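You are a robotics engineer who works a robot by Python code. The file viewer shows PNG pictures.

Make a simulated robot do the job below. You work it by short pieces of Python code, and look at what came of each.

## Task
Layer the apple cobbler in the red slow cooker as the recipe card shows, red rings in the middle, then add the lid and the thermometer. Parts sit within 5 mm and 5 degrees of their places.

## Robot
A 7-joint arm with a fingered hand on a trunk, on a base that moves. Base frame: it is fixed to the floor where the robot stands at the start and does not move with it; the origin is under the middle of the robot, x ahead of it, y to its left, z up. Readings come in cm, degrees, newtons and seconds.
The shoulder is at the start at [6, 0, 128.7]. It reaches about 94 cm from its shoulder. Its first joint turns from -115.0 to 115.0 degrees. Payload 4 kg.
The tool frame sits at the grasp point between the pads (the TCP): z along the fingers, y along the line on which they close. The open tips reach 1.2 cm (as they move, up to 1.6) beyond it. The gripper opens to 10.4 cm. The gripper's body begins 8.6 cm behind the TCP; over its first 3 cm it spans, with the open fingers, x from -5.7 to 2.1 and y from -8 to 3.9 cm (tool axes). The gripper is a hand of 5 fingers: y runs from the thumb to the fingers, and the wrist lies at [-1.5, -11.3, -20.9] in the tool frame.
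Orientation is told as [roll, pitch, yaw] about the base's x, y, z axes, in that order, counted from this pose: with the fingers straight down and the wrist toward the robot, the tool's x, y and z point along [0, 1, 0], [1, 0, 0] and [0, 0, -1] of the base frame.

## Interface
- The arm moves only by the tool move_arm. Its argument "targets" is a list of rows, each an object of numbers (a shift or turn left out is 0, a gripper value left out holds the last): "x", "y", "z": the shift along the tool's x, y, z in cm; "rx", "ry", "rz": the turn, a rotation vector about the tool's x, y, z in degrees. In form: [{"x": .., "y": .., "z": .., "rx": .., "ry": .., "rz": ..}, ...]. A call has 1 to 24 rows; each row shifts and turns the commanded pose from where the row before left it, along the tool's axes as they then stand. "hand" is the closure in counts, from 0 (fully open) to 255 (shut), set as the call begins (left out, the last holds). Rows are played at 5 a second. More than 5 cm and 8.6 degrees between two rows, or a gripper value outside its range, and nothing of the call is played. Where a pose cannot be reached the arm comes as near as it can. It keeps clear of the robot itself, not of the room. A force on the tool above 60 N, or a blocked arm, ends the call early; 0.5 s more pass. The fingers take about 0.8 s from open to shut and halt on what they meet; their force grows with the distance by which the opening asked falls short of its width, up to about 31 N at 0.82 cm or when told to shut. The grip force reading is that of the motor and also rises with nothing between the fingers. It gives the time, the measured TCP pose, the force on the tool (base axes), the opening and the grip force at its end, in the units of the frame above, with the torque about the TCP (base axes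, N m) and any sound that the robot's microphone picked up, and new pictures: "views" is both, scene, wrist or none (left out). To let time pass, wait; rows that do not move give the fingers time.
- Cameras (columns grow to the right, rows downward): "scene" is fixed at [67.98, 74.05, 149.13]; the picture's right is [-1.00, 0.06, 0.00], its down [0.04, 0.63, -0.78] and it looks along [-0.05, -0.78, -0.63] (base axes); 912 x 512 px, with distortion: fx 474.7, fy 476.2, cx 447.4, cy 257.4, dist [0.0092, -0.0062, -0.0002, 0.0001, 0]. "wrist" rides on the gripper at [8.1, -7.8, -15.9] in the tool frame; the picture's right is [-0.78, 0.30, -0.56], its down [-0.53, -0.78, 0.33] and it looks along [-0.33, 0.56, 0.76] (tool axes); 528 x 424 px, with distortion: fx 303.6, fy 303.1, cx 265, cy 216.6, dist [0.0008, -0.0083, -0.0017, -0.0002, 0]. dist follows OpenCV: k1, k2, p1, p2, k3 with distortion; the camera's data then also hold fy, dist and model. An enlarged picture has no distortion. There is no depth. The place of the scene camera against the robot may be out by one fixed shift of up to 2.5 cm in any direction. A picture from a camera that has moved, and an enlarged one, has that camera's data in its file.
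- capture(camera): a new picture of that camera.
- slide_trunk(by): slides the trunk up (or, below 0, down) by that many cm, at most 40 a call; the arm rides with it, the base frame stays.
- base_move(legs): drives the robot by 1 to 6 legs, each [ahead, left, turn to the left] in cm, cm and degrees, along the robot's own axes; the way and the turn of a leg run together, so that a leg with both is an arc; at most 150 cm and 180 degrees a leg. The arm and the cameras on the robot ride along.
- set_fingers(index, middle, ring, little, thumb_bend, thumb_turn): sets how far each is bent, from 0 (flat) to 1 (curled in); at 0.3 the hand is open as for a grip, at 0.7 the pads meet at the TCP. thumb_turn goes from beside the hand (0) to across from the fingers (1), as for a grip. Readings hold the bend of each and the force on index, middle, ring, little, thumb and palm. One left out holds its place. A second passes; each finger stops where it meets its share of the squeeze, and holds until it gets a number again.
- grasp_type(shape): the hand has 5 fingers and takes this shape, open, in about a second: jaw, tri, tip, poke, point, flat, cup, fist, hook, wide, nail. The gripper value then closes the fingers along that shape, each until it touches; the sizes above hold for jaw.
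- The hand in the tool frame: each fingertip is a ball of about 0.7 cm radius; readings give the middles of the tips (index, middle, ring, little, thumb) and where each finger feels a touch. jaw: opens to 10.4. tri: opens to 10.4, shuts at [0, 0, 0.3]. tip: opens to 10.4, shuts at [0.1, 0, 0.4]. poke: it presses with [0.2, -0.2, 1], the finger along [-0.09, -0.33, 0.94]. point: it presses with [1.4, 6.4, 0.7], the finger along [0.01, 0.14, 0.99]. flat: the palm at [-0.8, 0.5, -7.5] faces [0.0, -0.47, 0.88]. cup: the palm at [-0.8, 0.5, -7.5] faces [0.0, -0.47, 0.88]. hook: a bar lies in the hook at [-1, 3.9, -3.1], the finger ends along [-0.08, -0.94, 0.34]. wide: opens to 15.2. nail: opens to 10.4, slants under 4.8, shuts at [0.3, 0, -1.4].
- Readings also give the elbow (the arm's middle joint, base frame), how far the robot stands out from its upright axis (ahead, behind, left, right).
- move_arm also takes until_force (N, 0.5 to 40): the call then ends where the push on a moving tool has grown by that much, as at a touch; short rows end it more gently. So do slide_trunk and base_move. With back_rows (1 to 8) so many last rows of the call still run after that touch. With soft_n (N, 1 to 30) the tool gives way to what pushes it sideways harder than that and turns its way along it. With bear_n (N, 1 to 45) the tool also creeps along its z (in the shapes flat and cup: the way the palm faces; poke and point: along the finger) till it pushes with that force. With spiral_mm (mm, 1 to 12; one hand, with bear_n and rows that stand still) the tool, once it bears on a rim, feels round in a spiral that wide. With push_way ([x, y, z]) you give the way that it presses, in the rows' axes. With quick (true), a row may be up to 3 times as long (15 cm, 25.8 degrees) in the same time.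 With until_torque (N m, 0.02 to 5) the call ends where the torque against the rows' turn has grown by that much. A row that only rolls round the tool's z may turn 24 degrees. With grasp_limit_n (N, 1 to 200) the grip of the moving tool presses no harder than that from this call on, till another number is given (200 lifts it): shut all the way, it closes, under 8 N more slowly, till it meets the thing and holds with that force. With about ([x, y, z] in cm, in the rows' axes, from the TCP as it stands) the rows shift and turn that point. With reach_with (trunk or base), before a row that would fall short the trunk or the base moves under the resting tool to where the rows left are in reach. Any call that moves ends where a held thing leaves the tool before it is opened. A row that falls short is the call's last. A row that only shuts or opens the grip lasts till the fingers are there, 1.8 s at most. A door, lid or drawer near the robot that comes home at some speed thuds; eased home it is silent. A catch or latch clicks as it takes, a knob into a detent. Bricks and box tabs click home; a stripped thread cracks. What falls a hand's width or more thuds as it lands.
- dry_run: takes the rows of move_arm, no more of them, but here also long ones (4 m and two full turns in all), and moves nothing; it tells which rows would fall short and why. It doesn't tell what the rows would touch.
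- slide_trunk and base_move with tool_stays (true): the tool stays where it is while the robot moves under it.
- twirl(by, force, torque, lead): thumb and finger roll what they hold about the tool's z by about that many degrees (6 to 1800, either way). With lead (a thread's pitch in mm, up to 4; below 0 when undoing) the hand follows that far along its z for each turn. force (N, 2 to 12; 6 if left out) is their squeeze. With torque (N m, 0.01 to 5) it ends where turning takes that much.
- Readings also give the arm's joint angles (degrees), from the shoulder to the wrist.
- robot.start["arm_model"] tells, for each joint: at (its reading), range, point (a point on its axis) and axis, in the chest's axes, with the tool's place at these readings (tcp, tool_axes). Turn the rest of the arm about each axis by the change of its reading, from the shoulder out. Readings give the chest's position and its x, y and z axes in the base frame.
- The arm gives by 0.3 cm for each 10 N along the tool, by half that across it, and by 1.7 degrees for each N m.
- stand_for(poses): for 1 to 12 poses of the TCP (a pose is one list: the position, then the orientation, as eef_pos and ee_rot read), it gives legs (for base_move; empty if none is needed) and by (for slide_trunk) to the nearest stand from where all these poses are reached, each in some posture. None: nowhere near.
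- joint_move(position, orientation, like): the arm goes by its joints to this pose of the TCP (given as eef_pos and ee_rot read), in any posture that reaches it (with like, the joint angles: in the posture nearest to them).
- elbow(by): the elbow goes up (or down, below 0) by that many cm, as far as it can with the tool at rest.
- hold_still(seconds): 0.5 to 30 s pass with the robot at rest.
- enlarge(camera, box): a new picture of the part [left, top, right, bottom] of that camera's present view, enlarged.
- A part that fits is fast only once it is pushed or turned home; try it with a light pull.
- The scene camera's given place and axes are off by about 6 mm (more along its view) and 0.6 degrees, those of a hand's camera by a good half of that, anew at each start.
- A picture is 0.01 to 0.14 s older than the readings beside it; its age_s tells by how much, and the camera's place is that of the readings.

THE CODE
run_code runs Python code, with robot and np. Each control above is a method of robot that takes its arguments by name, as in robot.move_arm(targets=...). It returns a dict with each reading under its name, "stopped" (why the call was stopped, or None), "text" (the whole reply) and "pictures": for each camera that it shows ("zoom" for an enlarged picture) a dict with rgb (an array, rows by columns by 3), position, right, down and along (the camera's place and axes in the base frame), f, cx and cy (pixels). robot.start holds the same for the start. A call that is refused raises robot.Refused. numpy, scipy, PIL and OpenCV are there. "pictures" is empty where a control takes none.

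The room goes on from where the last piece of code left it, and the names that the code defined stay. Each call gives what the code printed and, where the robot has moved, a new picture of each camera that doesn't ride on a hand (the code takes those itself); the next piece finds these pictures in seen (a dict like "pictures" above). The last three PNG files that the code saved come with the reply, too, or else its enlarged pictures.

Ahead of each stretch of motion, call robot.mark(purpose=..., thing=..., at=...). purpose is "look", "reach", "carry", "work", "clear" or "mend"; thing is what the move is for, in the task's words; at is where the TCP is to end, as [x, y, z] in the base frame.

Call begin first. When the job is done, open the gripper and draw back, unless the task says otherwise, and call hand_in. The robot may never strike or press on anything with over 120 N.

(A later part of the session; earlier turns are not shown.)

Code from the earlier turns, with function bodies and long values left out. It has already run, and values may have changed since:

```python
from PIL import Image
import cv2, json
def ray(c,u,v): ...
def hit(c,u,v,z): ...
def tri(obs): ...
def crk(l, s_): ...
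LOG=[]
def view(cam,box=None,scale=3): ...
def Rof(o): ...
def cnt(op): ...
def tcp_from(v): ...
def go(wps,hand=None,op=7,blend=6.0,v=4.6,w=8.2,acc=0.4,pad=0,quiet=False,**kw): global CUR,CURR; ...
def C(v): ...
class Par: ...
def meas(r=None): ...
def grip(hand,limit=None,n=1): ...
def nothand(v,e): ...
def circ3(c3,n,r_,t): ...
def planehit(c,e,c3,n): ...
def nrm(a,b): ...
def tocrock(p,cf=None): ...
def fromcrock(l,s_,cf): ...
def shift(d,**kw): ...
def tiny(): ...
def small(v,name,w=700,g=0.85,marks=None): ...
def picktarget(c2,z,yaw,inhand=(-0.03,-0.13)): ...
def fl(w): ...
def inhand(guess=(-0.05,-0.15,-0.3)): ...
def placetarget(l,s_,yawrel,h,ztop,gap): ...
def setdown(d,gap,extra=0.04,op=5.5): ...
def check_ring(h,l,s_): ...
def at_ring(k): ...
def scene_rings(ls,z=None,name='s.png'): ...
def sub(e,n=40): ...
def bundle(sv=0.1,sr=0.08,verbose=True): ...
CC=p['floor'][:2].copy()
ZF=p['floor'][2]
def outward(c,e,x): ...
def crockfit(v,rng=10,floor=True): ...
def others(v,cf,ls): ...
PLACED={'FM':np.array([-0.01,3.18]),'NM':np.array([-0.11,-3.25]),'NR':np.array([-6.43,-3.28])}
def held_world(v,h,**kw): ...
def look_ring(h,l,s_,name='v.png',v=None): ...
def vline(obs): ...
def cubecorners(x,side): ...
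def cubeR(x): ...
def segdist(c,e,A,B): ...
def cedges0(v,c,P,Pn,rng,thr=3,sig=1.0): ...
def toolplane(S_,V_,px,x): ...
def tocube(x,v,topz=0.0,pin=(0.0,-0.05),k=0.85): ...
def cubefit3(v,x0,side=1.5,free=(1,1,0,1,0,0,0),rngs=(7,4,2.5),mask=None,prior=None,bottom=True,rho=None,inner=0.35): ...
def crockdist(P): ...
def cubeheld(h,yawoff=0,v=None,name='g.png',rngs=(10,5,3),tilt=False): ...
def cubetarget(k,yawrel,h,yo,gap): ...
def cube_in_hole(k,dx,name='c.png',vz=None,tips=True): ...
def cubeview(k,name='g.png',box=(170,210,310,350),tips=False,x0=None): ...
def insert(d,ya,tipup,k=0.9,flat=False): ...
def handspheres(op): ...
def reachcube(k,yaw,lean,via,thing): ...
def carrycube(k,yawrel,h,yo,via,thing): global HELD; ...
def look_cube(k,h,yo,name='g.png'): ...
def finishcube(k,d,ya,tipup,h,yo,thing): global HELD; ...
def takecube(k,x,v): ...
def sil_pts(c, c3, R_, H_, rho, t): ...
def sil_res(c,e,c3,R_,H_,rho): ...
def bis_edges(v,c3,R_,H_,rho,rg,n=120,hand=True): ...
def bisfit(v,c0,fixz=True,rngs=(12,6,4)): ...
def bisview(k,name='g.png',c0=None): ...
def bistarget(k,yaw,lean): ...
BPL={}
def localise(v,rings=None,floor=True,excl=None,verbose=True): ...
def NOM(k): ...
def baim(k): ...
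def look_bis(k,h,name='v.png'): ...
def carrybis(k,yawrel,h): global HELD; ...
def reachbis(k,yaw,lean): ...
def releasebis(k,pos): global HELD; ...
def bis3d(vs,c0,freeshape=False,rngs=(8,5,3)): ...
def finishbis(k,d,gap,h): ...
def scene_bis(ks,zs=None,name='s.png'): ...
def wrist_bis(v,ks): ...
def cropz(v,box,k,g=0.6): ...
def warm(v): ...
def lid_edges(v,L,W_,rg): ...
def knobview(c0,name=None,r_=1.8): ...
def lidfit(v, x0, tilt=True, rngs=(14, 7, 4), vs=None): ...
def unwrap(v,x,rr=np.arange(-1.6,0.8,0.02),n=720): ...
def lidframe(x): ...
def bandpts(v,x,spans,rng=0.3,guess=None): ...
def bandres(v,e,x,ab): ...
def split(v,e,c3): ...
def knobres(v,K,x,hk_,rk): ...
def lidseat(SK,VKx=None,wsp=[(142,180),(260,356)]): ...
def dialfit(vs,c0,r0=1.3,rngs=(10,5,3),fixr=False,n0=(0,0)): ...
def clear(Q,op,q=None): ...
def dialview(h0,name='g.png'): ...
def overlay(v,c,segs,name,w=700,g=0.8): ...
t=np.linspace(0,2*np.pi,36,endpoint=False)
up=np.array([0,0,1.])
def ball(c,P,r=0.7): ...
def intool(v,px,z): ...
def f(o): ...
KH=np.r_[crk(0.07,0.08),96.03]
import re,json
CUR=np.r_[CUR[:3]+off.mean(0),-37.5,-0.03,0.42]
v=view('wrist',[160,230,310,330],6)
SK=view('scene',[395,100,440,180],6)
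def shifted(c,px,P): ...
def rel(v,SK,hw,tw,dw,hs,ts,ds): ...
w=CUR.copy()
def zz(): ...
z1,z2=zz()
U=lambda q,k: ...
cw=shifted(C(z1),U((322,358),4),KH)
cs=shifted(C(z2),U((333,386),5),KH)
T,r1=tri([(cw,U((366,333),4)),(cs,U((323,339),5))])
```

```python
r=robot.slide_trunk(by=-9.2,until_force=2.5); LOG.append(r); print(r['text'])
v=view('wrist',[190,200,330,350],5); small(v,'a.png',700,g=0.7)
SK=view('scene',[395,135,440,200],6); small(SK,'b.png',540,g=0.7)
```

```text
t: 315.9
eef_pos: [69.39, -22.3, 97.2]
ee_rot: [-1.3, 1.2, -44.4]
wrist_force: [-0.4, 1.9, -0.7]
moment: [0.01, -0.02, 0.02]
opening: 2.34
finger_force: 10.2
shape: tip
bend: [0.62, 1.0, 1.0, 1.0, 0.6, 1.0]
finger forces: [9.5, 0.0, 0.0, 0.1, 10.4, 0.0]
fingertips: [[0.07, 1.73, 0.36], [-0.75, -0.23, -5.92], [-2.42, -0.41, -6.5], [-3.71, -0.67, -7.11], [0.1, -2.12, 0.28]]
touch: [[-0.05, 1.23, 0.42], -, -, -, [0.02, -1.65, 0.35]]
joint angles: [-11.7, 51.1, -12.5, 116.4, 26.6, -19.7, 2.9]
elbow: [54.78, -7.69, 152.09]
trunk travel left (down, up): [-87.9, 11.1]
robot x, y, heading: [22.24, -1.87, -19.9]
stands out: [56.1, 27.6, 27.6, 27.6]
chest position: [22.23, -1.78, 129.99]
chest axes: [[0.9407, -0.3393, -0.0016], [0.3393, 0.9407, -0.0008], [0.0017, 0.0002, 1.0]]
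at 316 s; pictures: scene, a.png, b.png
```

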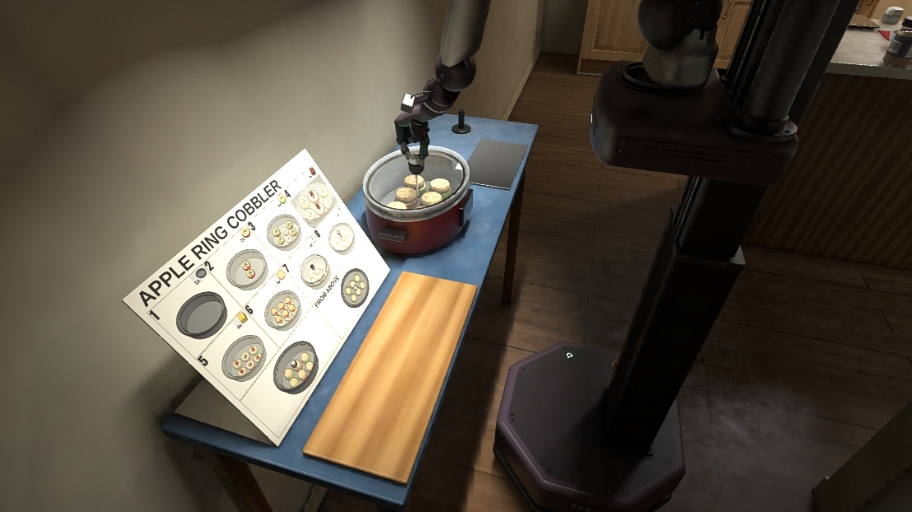

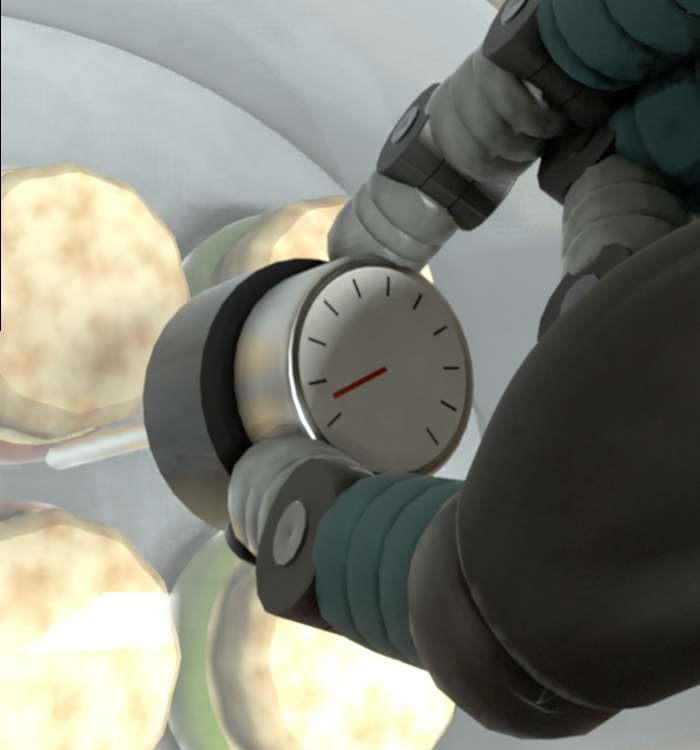

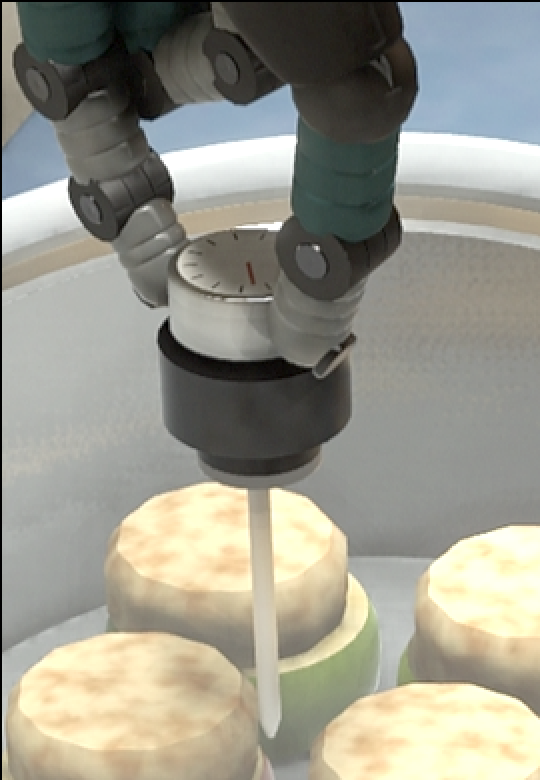

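```python
cw=C(v); cs=C(SK); tp,Rt=tcp_from(v)
D,r1=tri([(cw,(386,369)),(cs,U((248,263),2))]); T,r2=tri([(cw,(48,460)),(cs,U((271,738),2))])
print('dial',(D-KH).round(2),r1.round(2),'tip',(T-KH).round(2),r2.round(2))
print('scene only',np.round(np.array(hit(cs,*U((248,263),2),97.5))-KH,2))
ax=(T-D)/np.linalg.norm(T-D)
overlay(SK,cs,[circ3(KH,up,1.77,t),circ3(D+ax*0.08,-ax,1.45,t),circ3(D+ax*1.3,-ax,1.45,t)],'b.png',700,0.6)
overlay(v,cw,[circ3(KH,up,1.77,t),circ3(D+ax*0.08,-ax,1.45,t),circ3(D+ax*1.3,-ax,1.45,t)],'a.png',700,0.6)
n_=planehit(cw,np.array([[333.5,396.]]),D,up)[0]-planehit(cw,np.array([[386,369.]]),D,up)[0]; print('needle',np.degrees(np.arctan2(n_[1],n_[0])))
```

```text
dial [ 0.02 -0.47  1.23] [0.01 0.01] tip [ 0.05 -0.24 -8.99] [0.02 0.02]
scene only [ 0.   -0.01  1.47]
needle 95.64672260834072
at 316 s; pictures: b.png, a.png
```

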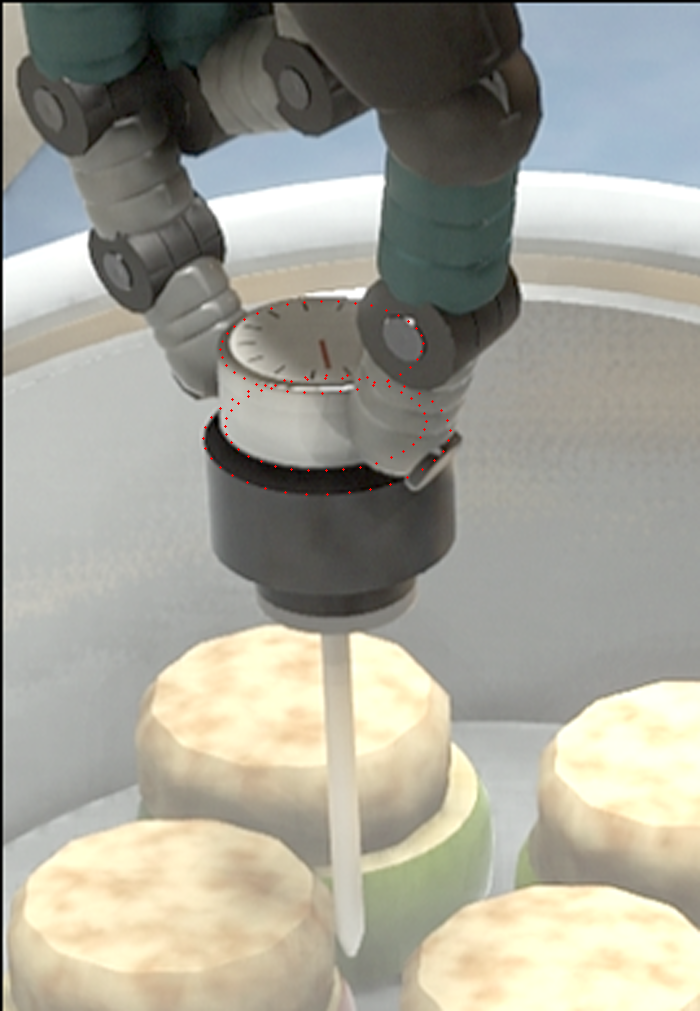

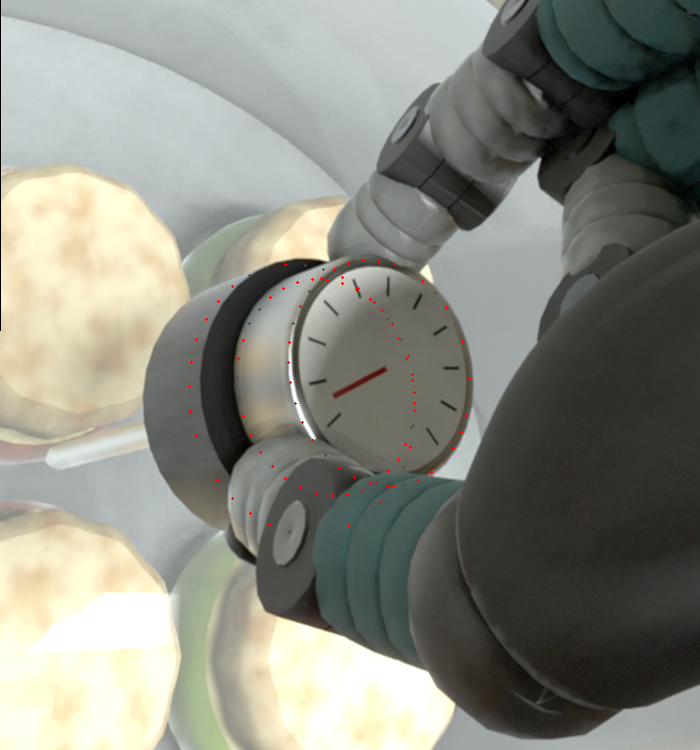

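```python
d=robot.dry_run(targets=[{}])['text']; FT=np.array(json.loads(d.split('frame): ')[1].split('\n')[0])); FH=np.array(LOG[-1]['fingertips'])
CUR[3:]=[-44.35,-1.3,1.2]; CURR=Rof(CUR[3:]); CUR[:3]=(FT-FH@CURR.T).mean(0); print(CUR.round(2))
robot.mark(purpose='clear',thing='thermometer',at=[52,-16,114])
r=grip(cnt(5.5),n=1)
v=view('wrist',[190,200,330,350],5); small(v,'a.png',560,g=0.7)
SK=view('scene',[395,135,440,200],6); small(SK,'b.png',540,g=0.7)
```

```text
[ 69.42 -22.32  97.15 -44.35  -1.3    1.2 ]
t: 317.6; stopped: None; eef_pos: [69.4, -22.33, 97.18]; ee_rot: [-1.3, 1.2, -44.4]; wrist_force: [0.5, -0.1, -0.4]; opening: 5.58; finger_force: 0.1; finger forces: [0.1, 0.1, 0.1, 0.1, 0.0, 0.0]; fingertips: [[0.01, 3.51, 0.4], [-0.81, -0.42, -4.79], [-2.47, -0.68, -5.71], [-3.65, -0.83, -6.23], [0.16, -3.62, 0.29]]; joint angles: [-11.6, 51.2, -12.5, 116.4, 26.5, -19.7, 2.9]; elbow: [54.54, -7.71, 151.96]
at 318 s; pictures: scene, a.png, b.png
```

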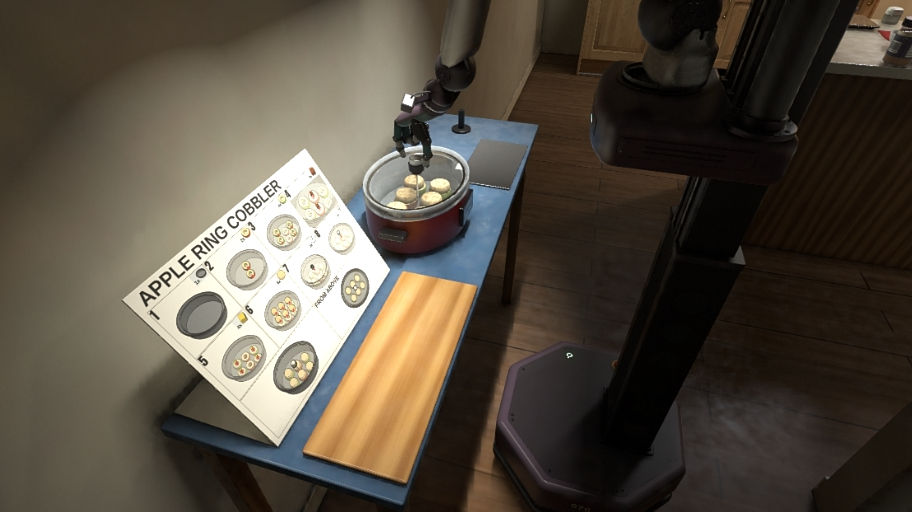

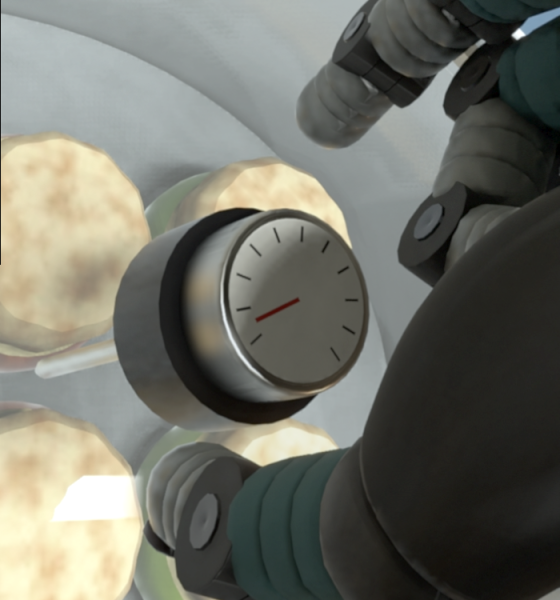

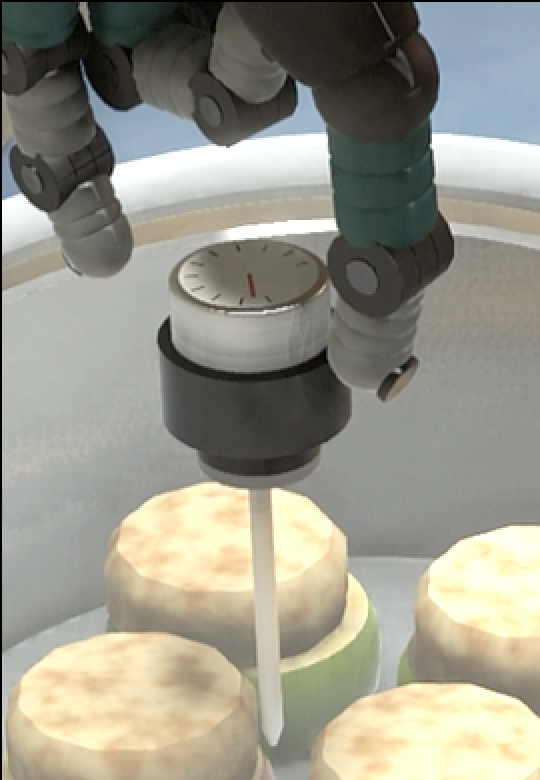

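```python
wps=[np.r_[CUR[:2],106,CUR[3:],5.0],[52,-16,114,-25,0,0]]
r=go(wps,hand=0,op=10)
VF=view('wrist',None,3); small(VF,'a.png',1000,g=0.9)
SK=view('scene',[355,125,480,260],6); small(SK,'b.png',750,g=0.9)
```

```text
rows 9 {'crock': 6.4, 'card': 18.2, 'wall': 14.2}
t: 320.0; stopped: None; eef_pos: [51.96, -15.87, 114.02]; ee_rot: [0.0, -0.1, -25.2]; wrist_force: [0.9, -0.1, -0.3]; opening: 9.85; finger_force: 0.1; finger forces: [0.0, 0.0, 0.0, 0.0, 0.1, 0.0]; fingertips: [[0.04, 5.77, 0.22], [-0.81, -0.42, -4.79], [-2.57, -0.68, -5.49], [-3.67, -0.76, -6.17], [-0.01, -5.96, 0.19]]; joint angles: [-2.7, -4.3, -15.4, 152.5, -34.0, -6.3, 27.4]; elbow: [25.21, -3.01, 164.7]
at 320 s; pictures: scene, a.png, b.png
```

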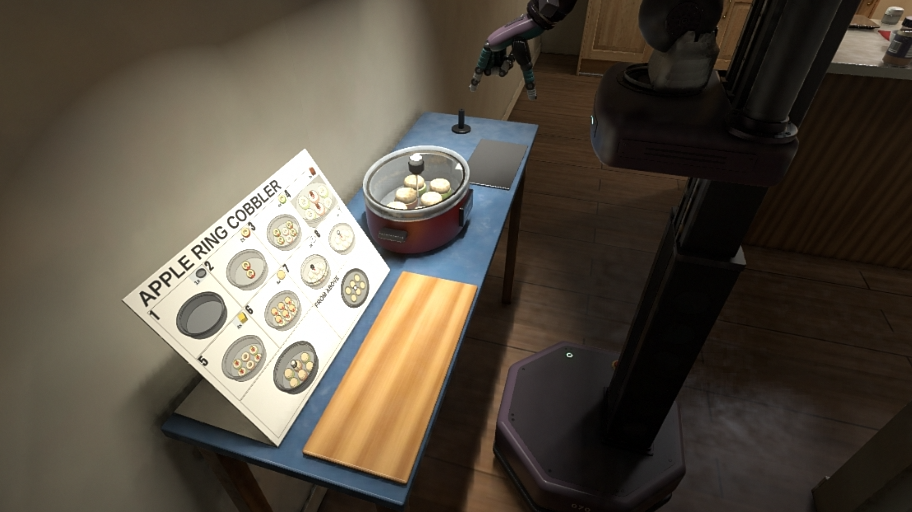

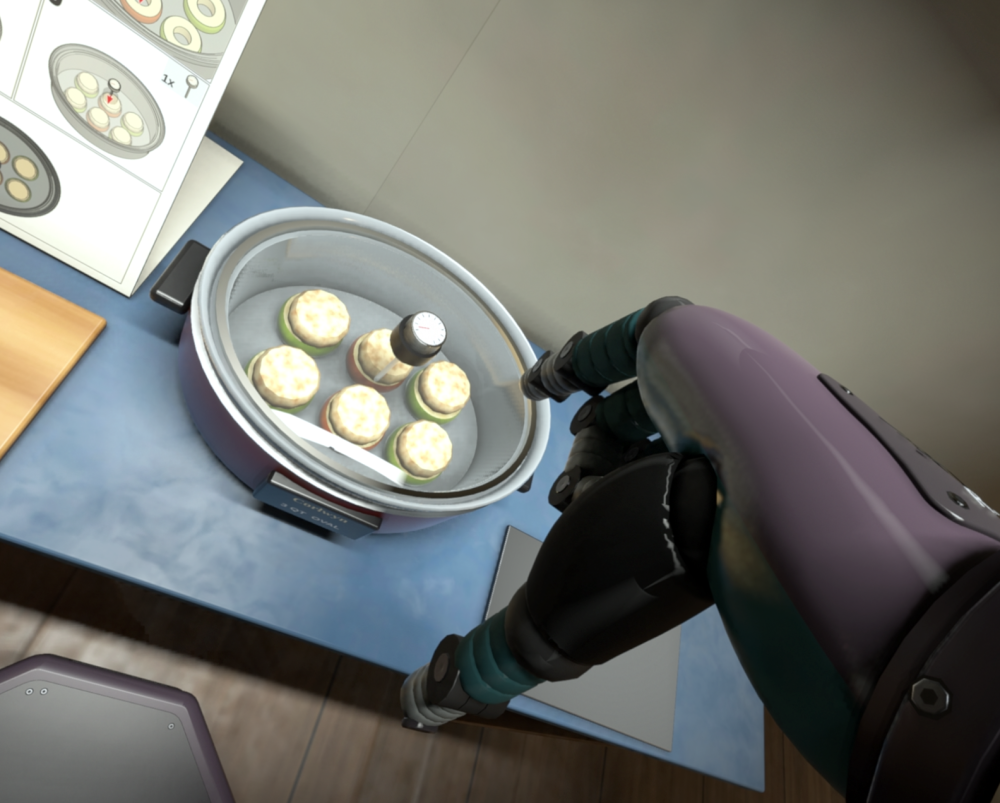

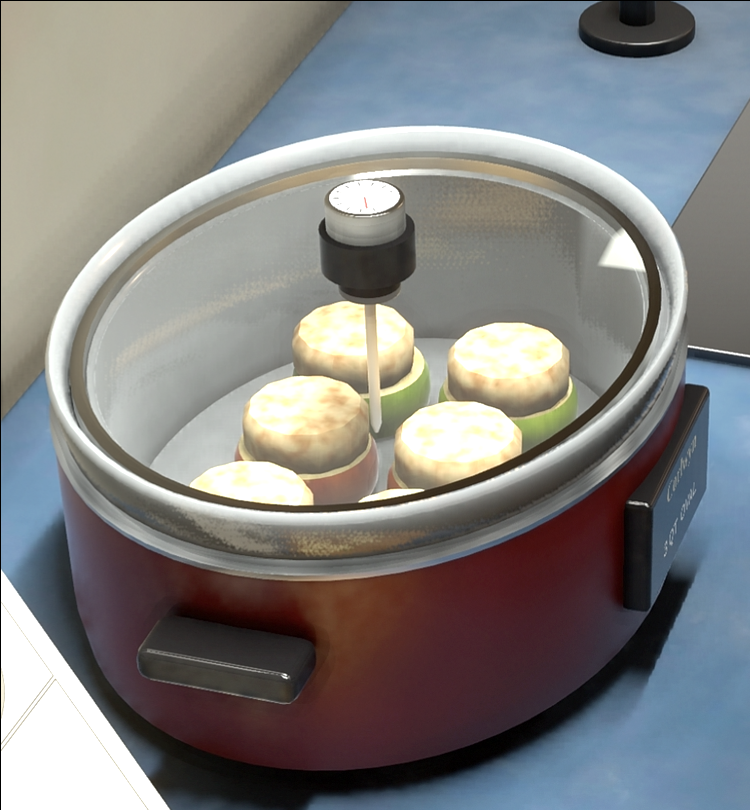

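```python
print(BPL,PLACED)
VK=view('wrist',[90,100,300,290],5)
try:
    E=localise(VK)
except Exception as e: print(e)
cw=C(VK); cs=C(SK)
ideal=[(l,s) for l in (-6.4,0,6.4) for s in (-3.2,3.2)]
segs=[circ3(np.r_[crk(*q),ZF+3.8],up,2.3,t) for q in ideal]+[circ3(np.r_[crk(*q),ZF+1.9],up,2.65,t) for q in ideal]+[circ3(np.r_[CC,96.03],up,1.77,t),circ3(np.r_[CC,97.25],up,1.45,t)]
overlay(VK,cw,segs,'a.png',1050,1.3)
overlay(SK,cs,segs,'b.png',900,1.3)
```

```text
{'FR': array([-6.35,  3.37]), 'FL': array([6.40433279, 3.21824891]), 'FM': array([-0.11918036,  3.24692133]), 'NR': array([-6.43106573, -3.24346274]), 'NM': array([-0.02124901, -3.14721333]), 'NL': array([ 6.48595291, -3.25135417])} {'FM': array([-0.03,  3.18]), 'NM': array([-0.11, -3.25]), 'NR': array([-6.43, -3.28]), 'NL': array([ 6.61, -3.12]), 'FL': array([6.54, 3.29]), 'FR': array([-6.29,  3.08])}
localise [-0.05  0.03  0.08 -0.02  0.01 -0.08] inliers 342 of 377
at 320 s; pictures: a.png, b.png
```

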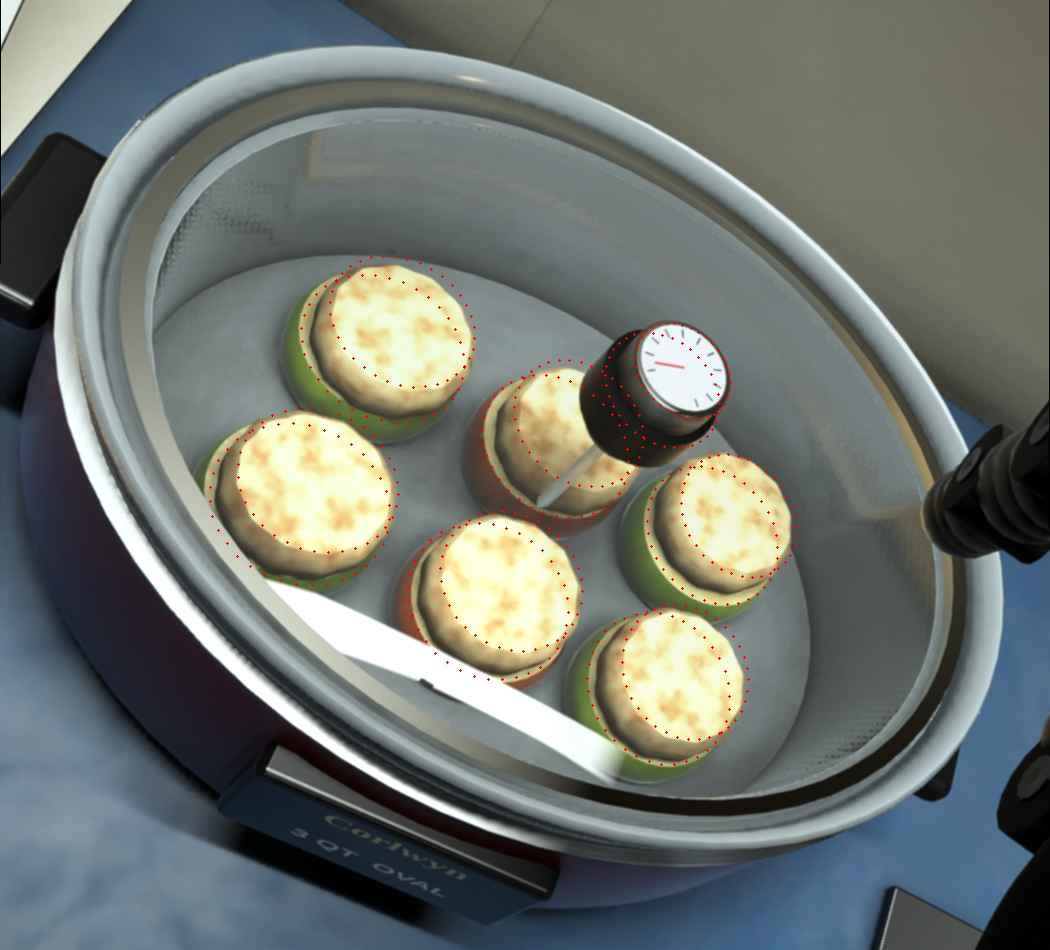

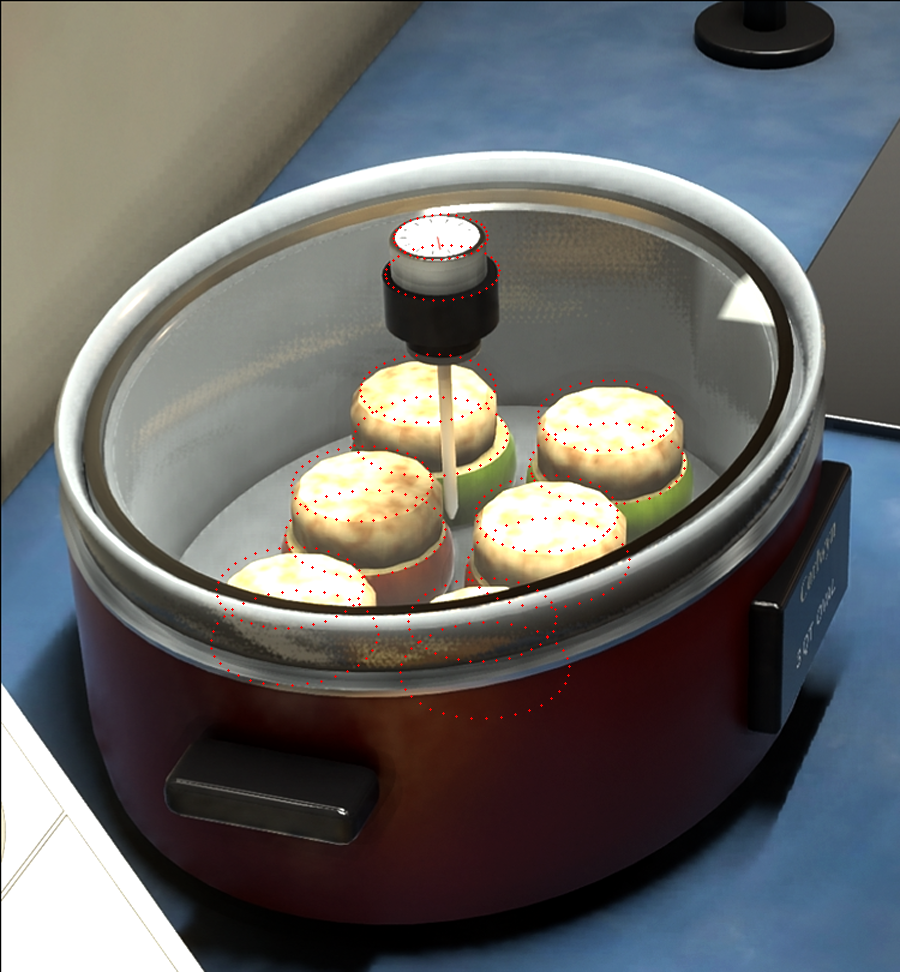

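```python
try:
    x=lidseat(view('scene',[355,125,480,230],6),VK,wsp=[(0,150),(200,356)])
except Exception as e: print('lid',repr(e))
try: wrist_bis(VK,['NL','FL','NM','NR','FR'])
except Exception as e: print('bis',repr(e))
k=SK['rgb'].shape[1]/900; S=lambda q:((q[0]+.5)*k-.5,(q[1]+.5)*k-.5)
D,r1=tri([(cw,(684,368)),(cs,S((438,236)))]); T,r2=tri([(cw,(537,507)),(cs,S((452,519)))])
print('dial',tocrock(D).round(2),D[2].round(2),r1.round(2),'tip',tocrock(T).round(2),T[2].round(2),r2.round(2),'lean',np.degrees(np.arctan2(np.linalg.norm((D-T)[:2]),(D-T)[2])).round(1))
n_=planehit(cw,np.array([[655,362.5]]),D,up)[0]-planehit(cw,np.array([[684,368.]]),D,up)[0]; print('needle',np.degrees(np.arctan2(n_[1],n_[0])).round(1))
```

```text
lid [0.07 0.08] 92.27 yaw -1.1 tilt l,s [0.04 0.15] 0.009
NL wrist: vs nominal [ 0.12 -0.09] 120
FL wrist: vs nominal [-0.03 -0.17] 120
NM wrist: vs nominal [ 0.02 -0.07] 120
NR wrist: vs nominal [ 0.04 -0.14] 120
FR wrist: vs nominal [0.1  0.08] 120
dial [0.01 0.07] 97.26 [0. 0.] tip [0.02 0.06] 86.98 [0.02 0.02] lean 0.1
needle 94.0
at 320 s; pictures: d.png
```

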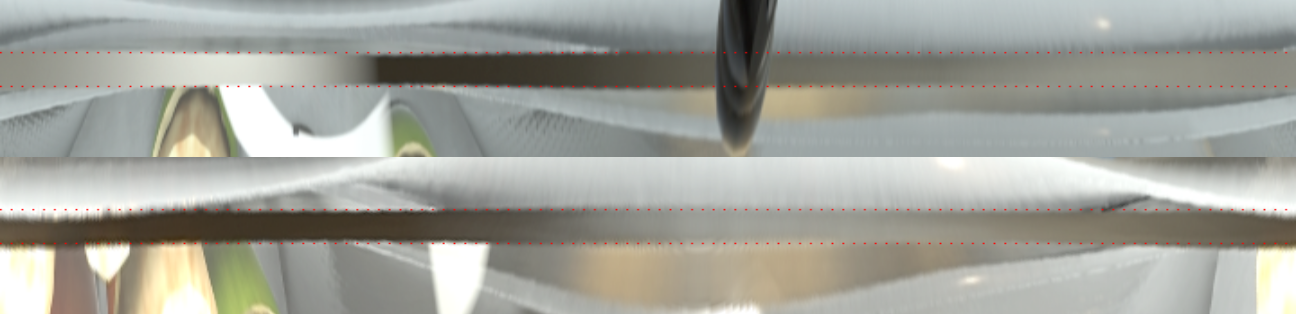

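Request:
hand_in()

```text
Handed in.
```

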